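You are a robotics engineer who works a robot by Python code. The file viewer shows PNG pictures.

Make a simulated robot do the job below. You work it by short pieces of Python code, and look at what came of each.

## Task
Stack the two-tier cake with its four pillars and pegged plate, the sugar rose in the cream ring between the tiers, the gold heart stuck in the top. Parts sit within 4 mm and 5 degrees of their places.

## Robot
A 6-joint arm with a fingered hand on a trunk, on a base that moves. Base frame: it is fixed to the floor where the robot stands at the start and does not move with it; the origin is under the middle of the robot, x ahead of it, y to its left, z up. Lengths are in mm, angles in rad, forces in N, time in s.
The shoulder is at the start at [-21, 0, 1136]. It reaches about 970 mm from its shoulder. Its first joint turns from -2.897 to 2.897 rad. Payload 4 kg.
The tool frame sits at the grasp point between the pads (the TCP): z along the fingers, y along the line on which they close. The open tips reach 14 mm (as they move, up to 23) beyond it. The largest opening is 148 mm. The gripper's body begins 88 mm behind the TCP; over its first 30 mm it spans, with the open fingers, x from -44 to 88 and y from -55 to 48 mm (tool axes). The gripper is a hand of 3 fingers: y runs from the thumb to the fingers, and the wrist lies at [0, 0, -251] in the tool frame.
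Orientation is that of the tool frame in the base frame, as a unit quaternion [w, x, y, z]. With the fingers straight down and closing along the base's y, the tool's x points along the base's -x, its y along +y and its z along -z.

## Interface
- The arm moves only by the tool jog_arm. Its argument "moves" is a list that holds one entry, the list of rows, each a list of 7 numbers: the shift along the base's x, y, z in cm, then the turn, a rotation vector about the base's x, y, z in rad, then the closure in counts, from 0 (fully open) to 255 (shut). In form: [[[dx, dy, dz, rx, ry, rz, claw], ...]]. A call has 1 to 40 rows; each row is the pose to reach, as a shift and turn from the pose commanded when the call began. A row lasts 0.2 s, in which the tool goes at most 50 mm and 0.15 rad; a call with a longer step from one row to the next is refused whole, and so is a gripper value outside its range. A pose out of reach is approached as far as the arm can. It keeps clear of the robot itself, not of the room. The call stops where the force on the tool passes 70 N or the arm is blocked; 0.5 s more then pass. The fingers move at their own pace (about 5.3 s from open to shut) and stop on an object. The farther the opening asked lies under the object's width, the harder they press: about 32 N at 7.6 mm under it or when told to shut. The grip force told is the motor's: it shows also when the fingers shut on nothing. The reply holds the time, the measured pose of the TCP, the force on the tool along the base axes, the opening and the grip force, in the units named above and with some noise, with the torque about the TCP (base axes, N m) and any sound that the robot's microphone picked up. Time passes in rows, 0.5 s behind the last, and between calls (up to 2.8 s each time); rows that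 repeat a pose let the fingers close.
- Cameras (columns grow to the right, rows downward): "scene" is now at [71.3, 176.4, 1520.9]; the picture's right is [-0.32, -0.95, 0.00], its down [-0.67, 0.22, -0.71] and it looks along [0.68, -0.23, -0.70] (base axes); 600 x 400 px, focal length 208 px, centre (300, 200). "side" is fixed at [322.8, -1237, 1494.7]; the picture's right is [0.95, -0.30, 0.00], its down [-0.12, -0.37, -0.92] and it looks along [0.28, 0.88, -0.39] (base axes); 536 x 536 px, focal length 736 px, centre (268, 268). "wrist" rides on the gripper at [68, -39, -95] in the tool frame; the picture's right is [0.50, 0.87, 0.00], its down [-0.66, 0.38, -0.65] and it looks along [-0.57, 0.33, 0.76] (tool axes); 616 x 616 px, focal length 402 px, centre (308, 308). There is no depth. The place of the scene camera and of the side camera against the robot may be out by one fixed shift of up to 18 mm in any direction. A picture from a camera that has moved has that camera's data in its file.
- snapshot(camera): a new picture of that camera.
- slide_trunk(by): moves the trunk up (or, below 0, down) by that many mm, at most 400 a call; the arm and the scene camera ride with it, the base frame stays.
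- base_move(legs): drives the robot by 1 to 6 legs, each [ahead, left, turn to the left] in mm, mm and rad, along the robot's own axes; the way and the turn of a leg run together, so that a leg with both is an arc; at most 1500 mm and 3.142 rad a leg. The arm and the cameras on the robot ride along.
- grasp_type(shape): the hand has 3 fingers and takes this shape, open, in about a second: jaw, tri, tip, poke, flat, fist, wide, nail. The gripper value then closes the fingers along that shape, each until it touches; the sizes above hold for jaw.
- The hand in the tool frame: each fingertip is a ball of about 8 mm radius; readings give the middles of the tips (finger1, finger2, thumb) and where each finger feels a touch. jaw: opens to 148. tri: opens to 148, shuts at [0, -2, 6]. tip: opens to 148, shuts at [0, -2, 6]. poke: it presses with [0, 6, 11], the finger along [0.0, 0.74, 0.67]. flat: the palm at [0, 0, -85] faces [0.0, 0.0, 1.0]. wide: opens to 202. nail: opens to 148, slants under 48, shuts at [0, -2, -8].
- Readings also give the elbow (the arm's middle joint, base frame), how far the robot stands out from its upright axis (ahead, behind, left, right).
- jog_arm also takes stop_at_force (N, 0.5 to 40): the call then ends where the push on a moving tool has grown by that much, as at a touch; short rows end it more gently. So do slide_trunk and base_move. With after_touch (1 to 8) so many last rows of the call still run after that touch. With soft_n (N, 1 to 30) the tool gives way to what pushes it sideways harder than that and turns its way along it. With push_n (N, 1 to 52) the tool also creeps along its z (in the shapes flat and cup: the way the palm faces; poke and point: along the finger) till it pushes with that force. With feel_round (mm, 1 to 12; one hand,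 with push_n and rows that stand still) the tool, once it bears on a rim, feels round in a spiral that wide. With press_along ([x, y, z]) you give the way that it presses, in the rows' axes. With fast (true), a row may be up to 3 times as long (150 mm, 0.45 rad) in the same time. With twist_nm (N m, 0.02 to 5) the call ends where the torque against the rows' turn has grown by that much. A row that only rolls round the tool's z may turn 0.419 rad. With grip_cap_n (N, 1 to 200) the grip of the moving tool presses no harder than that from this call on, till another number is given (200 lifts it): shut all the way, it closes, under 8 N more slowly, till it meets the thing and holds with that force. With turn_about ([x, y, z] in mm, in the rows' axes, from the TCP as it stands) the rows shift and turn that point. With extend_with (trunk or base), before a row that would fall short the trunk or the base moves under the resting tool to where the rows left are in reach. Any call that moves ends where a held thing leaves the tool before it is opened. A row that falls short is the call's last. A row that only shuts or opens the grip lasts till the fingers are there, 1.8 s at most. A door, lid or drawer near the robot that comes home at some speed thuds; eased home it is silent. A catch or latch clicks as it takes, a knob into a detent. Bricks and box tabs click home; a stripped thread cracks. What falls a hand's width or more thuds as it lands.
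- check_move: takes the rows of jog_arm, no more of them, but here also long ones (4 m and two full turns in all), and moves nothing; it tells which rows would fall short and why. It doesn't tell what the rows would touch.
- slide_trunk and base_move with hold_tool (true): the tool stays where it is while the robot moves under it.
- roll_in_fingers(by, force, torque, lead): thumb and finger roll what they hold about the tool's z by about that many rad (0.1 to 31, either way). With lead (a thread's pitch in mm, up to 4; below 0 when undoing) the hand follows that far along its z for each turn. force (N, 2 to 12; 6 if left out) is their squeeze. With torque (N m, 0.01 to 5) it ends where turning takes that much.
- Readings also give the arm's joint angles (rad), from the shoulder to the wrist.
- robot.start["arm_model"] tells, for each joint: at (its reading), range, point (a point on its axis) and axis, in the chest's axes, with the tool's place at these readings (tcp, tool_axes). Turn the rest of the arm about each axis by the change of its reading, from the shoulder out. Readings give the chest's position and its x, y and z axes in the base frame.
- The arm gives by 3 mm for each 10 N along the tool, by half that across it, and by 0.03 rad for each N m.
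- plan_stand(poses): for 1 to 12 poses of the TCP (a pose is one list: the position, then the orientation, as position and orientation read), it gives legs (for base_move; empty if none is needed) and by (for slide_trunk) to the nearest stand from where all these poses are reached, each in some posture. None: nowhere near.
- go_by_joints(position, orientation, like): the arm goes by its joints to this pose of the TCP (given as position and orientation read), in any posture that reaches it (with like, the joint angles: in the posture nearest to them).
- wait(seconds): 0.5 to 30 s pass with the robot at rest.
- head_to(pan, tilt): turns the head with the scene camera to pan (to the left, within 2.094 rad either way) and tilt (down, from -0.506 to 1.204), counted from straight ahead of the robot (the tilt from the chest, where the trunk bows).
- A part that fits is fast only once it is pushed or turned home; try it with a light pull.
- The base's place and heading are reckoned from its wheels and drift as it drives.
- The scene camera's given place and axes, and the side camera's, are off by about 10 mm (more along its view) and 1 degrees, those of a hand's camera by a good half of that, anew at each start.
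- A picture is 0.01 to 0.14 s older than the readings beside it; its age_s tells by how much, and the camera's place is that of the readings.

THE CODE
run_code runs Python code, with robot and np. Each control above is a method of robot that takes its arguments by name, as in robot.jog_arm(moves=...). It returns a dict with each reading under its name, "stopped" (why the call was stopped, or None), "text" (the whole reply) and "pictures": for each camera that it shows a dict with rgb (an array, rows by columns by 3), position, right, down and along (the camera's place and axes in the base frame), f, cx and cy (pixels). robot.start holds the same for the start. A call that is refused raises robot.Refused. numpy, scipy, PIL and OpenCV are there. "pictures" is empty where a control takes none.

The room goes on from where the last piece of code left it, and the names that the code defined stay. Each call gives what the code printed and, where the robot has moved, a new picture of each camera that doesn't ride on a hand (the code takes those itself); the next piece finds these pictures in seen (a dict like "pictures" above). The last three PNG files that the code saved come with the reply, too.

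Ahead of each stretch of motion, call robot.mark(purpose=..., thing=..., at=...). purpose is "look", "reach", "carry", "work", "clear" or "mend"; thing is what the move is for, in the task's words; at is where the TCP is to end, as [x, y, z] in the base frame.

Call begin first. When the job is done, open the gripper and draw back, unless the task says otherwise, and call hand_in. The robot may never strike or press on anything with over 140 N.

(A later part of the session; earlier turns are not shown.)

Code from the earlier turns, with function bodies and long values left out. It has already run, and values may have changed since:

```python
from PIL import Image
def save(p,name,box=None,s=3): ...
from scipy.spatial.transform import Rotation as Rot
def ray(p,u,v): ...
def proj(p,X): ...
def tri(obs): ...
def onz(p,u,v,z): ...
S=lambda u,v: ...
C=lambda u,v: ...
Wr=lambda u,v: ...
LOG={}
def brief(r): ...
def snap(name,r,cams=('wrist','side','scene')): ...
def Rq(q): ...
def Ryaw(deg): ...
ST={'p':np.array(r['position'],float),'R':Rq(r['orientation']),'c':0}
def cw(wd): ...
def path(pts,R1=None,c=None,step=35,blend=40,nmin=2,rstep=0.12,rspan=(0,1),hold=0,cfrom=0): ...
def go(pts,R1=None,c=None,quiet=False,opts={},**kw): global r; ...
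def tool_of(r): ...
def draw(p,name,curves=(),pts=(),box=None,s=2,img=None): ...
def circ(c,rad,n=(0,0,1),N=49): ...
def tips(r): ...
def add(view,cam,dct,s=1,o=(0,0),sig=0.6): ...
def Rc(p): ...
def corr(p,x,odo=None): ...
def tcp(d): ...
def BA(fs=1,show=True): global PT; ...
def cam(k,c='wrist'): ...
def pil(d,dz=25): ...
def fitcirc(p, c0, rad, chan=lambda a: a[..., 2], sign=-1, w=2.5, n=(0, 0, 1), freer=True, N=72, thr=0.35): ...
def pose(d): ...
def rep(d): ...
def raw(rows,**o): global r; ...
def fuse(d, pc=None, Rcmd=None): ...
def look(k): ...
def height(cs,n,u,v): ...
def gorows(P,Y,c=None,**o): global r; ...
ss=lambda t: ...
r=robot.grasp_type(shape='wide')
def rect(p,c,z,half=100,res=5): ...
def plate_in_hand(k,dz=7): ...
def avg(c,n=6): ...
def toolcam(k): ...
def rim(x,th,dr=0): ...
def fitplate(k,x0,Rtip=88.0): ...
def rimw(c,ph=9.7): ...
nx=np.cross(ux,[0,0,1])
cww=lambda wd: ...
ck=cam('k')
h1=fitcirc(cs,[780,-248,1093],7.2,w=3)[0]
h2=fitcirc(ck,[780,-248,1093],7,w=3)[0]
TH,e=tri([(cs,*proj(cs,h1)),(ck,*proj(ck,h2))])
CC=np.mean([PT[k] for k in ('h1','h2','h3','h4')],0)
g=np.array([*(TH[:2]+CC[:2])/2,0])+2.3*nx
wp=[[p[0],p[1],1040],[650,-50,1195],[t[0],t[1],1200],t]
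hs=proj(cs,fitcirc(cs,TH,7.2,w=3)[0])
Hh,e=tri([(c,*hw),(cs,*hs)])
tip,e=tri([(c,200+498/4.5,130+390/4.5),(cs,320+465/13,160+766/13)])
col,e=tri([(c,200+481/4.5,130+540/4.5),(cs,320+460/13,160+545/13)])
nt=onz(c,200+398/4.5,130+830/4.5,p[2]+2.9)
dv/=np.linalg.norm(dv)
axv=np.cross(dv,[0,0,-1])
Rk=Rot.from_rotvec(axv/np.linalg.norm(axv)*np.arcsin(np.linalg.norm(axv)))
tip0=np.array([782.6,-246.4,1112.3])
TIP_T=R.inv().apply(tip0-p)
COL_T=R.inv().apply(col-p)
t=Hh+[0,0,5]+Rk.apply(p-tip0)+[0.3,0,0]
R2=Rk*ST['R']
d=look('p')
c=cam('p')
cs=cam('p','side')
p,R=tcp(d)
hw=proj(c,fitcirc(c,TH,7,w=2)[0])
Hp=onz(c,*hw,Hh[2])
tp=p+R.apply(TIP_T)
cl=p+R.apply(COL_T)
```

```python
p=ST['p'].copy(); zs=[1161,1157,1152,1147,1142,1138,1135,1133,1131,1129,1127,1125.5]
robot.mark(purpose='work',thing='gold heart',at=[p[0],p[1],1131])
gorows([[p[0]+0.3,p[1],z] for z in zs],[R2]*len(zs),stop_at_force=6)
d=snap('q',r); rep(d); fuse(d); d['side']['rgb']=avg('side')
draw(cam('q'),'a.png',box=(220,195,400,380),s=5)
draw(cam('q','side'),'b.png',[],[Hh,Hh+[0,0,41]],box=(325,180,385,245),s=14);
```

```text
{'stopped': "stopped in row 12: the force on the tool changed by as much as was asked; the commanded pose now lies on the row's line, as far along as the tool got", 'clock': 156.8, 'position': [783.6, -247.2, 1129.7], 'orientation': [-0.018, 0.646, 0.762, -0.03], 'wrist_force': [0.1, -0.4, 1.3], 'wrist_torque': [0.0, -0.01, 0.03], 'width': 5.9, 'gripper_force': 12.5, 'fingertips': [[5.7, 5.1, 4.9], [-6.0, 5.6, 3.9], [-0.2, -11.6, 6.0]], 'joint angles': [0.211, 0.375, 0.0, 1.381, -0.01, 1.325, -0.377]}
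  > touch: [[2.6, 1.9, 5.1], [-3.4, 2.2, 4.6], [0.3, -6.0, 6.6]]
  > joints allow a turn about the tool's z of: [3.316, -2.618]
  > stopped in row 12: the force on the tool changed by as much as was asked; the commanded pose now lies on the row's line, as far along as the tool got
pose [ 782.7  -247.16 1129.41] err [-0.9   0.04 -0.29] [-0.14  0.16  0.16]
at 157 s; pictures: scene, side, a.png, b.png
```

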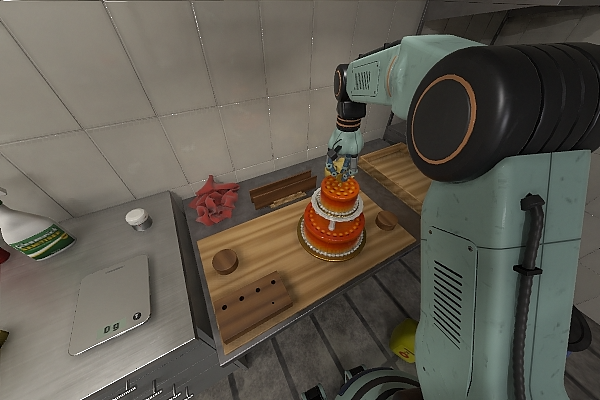

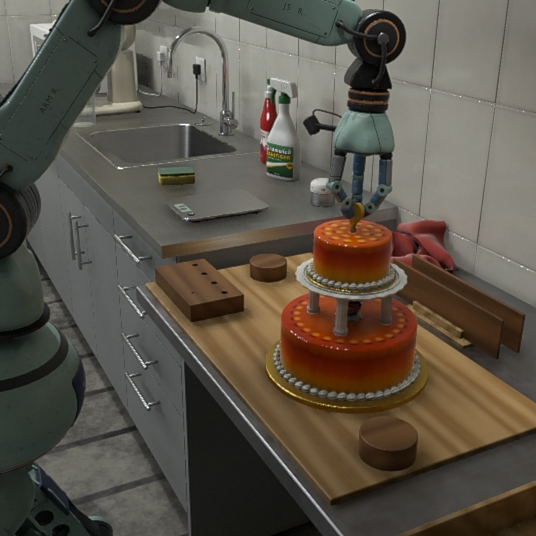

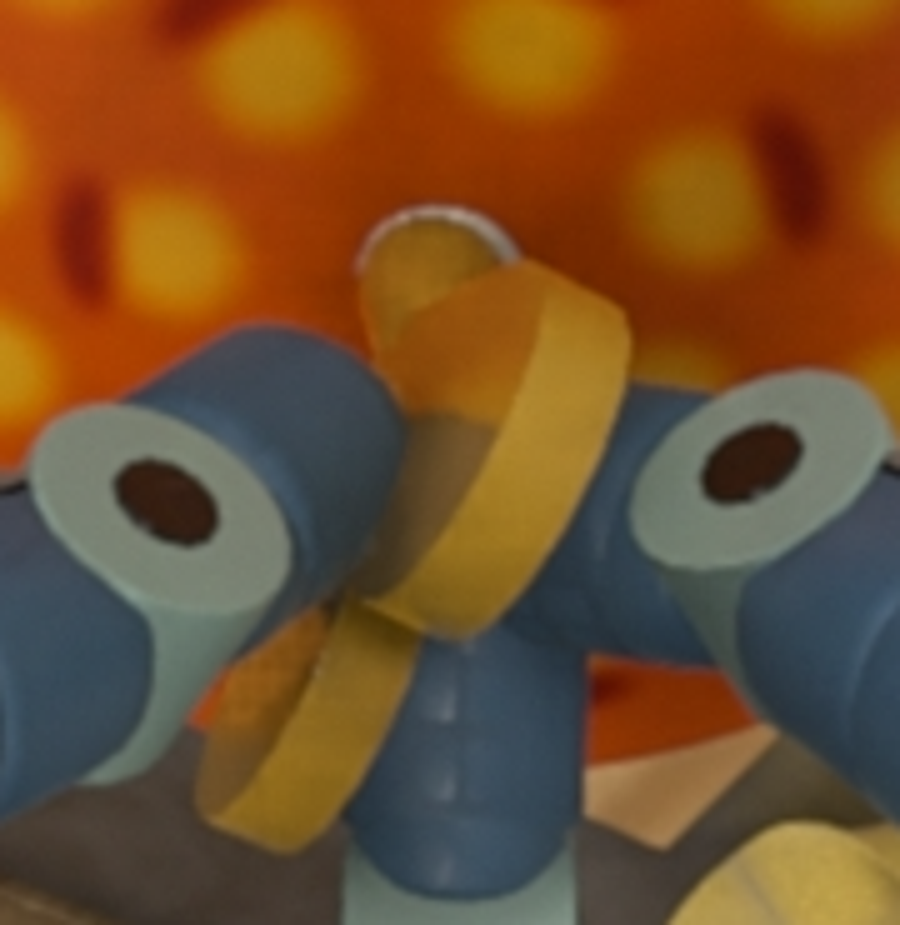

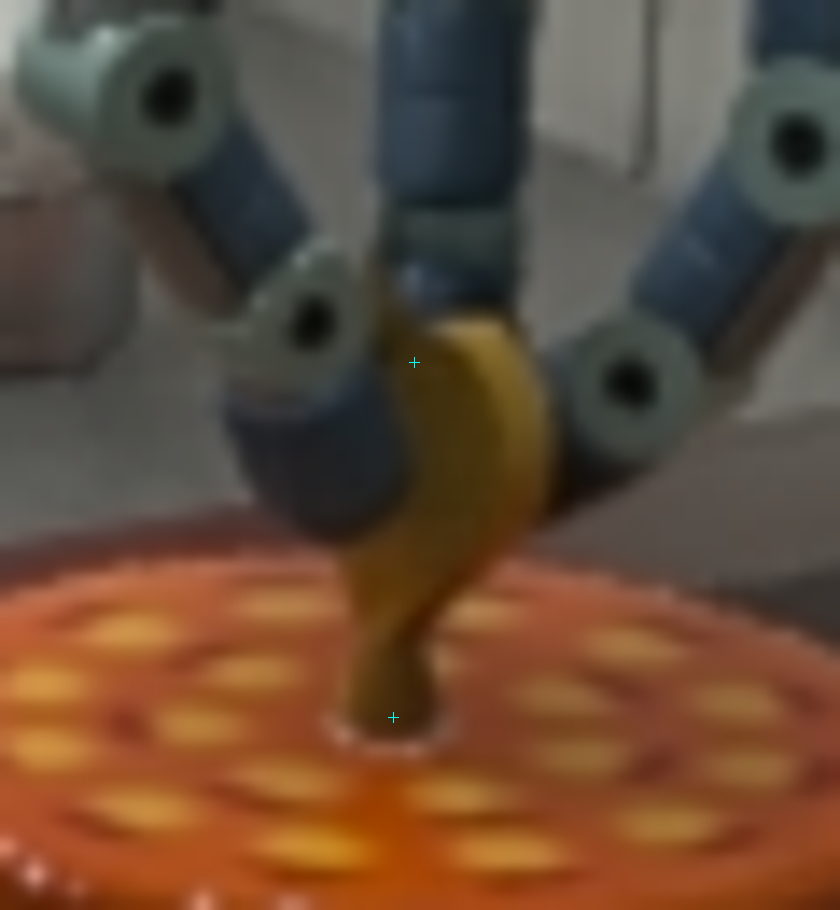

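```python
ST['p']=np.array([783.0,-246.9,1129.5])
t=[620,-85,1190]
robot.mark(purpose='clear',thing='gold heart',at=t)
raw([[0,0,0,cww(42)]]); print(r['stopped'],r['width'],r['wrist_force'])
assert r['width']>36
d=snap('r',r); fuse(d)
p=ST['p']
go([[p[0],p[1],1200],t],Ryaw(-80.7),cww(125),step=26,blend=35,rspan=(0.3,0.9))
d=look('s'); d['side']['rgb']=avg('side'); c=cam('s'); cs=cam('s','side')
draw(c,'a.png',s=2)
draw(cs,'b.png',[circ([*CC[:2],1020],88,N=97)],[Hh,Hh+[0,0,41],CC+[0,0,8]],box=(255,190,445,420),s=6)
nt=onz(cam('r'),0,0,0)
draw(cam('r'),'c.png',[circ(Hh,7)],[Hh+[0,0,41]-3.5*nx],box=(200,195,420,400),s=4.5);
```

```text
None 42.6 [0.1, -0.2, 0.0]
17 rows; cmd [ 620.  -85. 1190.]
{'stopped': None, 'clock': 161.4, 'position': [620.1, -85.6, 1190.1], 'orientation': [0.0, 0.647, 0.763, -0.003], 'wrist_force': [-0.1, -0.1, 0.8], 'wrist_torque': [0.01, -0.03, -0.01], 'width': 124.9, 'gripper_force': 0.1, 'fingertips': [[60.6, 35.6, 5.2], [-60.7, 35.4, 6.8], [-0.7, -70.4, 5.7]], 'joint angles': [-0.145, -0.154, 0.0, 1.918, -0.019, 1.26, -0.017]}
  > joints allow a turn about the tool's z of: [2.967, -2.967]
pose [ 620.48  -86.02 1189.41] err [ 0.48 -1.02 -0.59] [-0.23  0.17  0.13]
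at 161 s; pictures: scene, side, a.png, b.png, c.png
```

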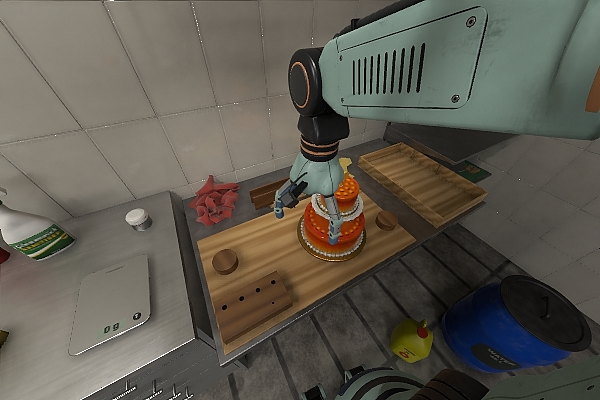

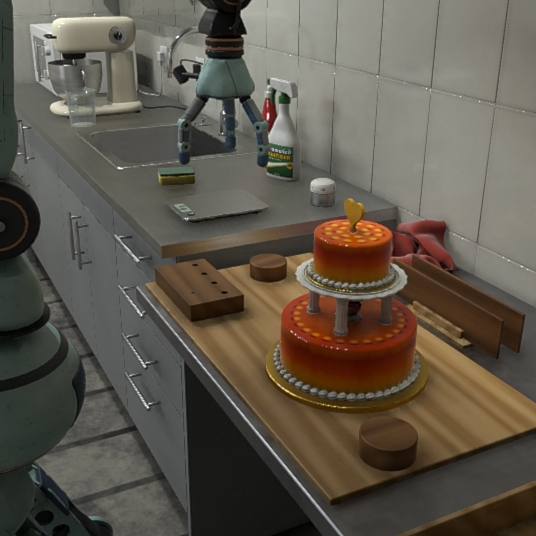

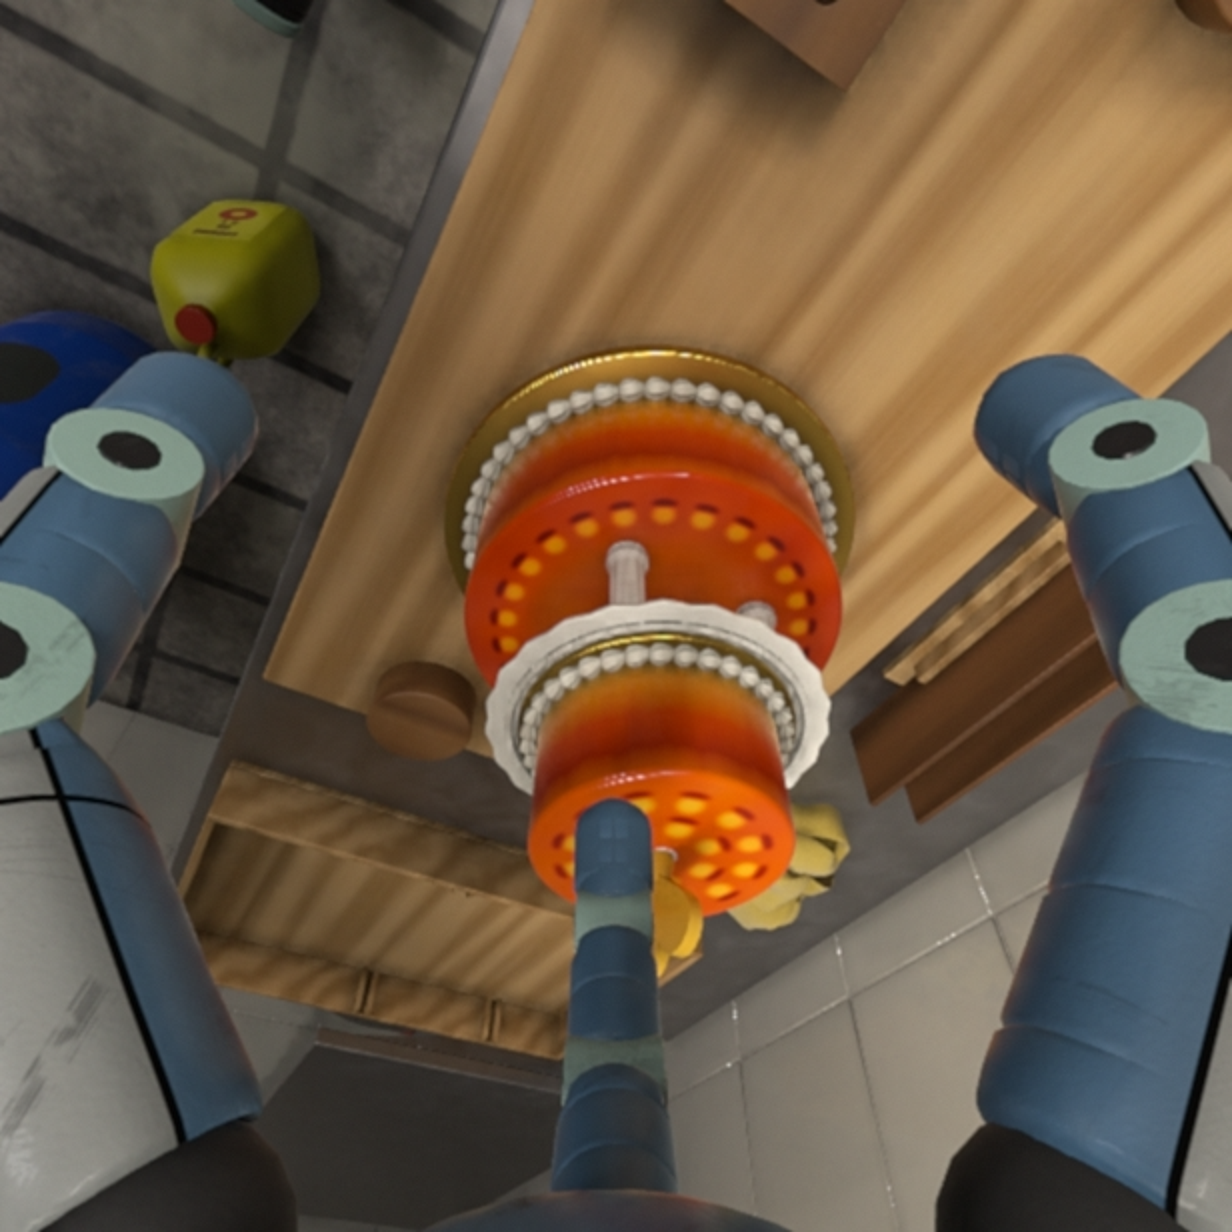

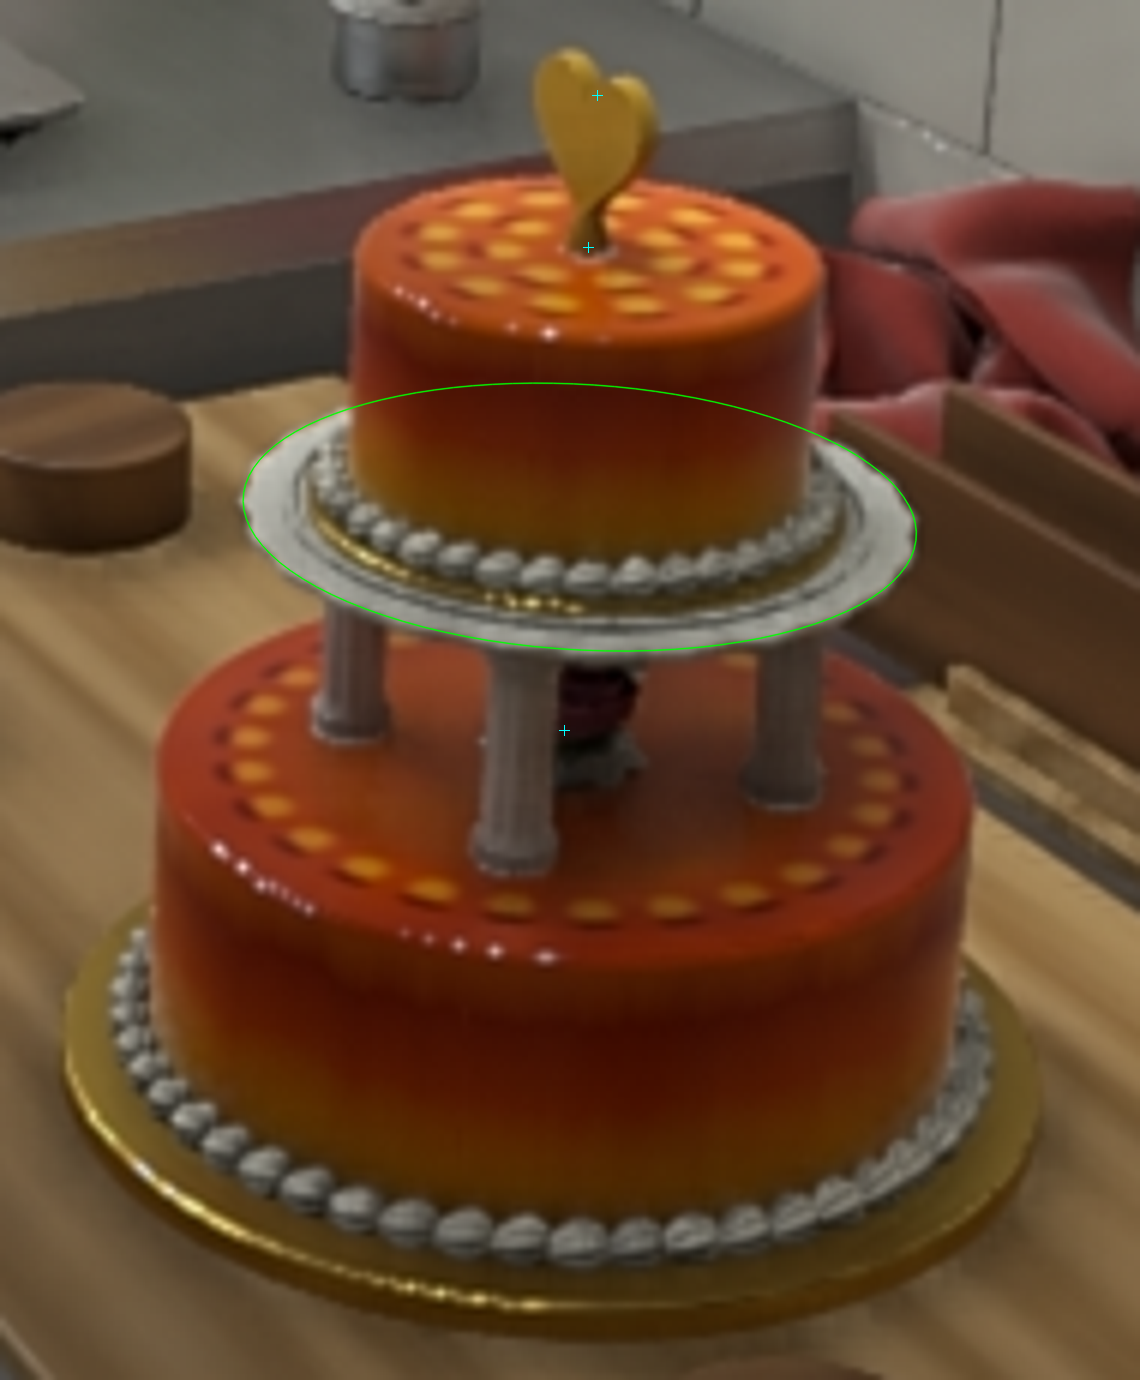

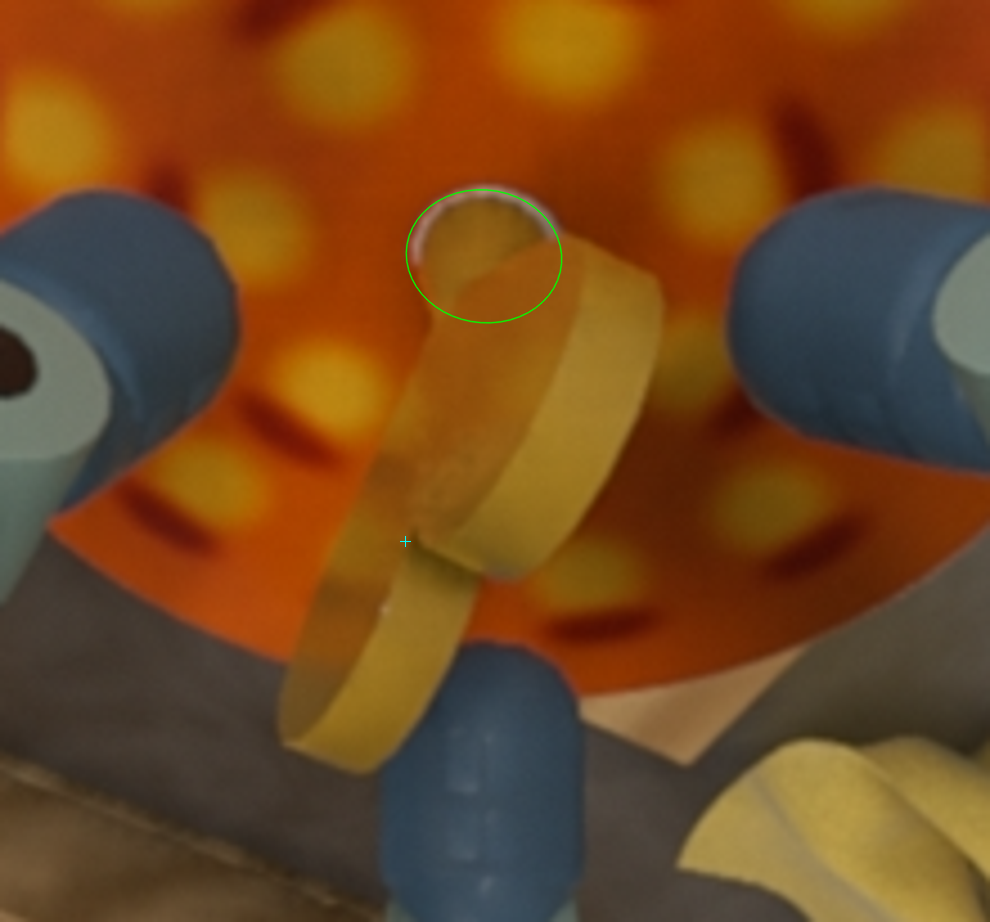

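```python
ro,e=tri([(cam('U'),419.5/2,391/2),(cam('S'),180+380/3,150+567/3)]); print('rose top - centre',ro-CC,e, onz(cam('U'),419.5/2,391/2,CC[2]+36)-CC)
print('plate',fitcirc(cam('s'),[*CC[:2],1020],87,w=4,N=180)[0]-CC,'tier hole',Hh-CC)
n=onz(cam('r'),200+415/4.5,195+540/4.5,Hh[2]+41)+3.5*nx-Hh; print('heart lean deg',np.degrees(np.arctan2(np.hypot(*n[:2]),n[2])))
Image.fromarray(np.hstack([draw(cam(k,'side'),None,box=(330,288,370,328),s=12,img=np.clip(255*(LOG[k]['side']['rgb']/255)**0.7,0,255).astype(np.uint8)) for k in 'Us'])).save('a.png')
Image.fromarray(np.hstack([LOG['A']['side']['rgb'],LOG['s']['side']['rgb']])).save('b.png')
```

```text
rose top - centre [ 0.9   0.37 33.98] [0.8, 0.8] [-0.75  0.7  36.  ]
plate [ 0.29 -1.35 73.42] tier hole [ -1.32  -0.58 146.64]
heart lean deg 1.0520758406248314
at 161 s; pictures: a.png, b.png
```

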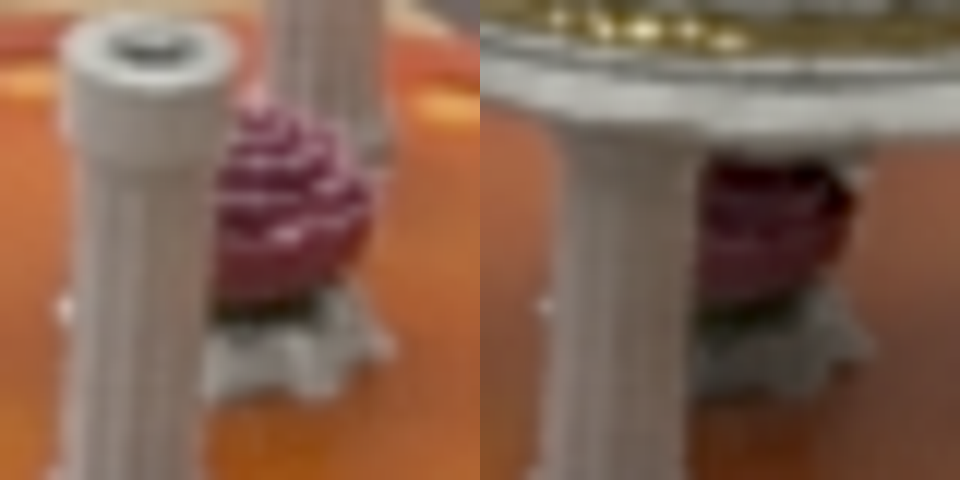

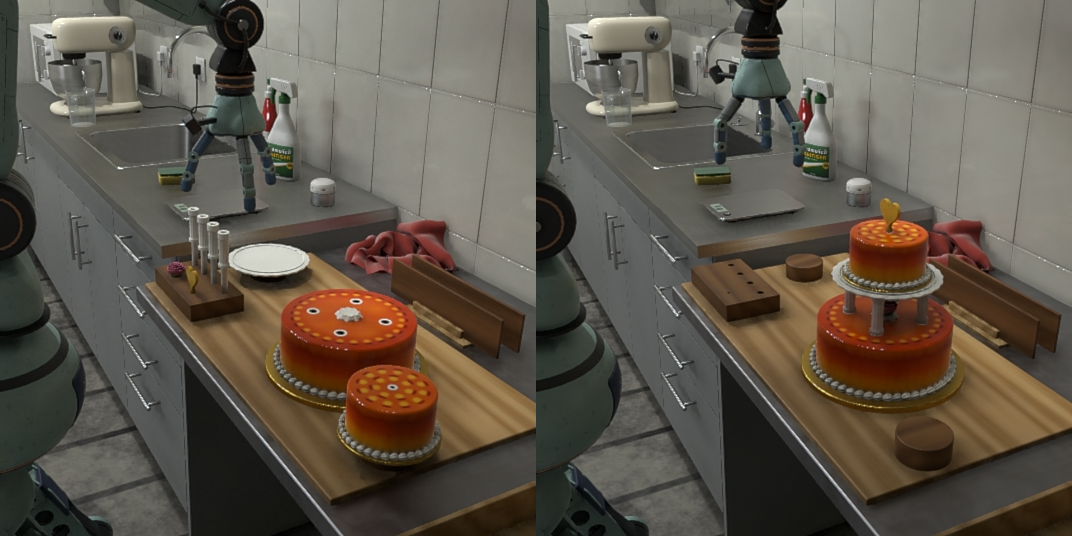

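Request:
hand_in()

```text
Handed in.
```

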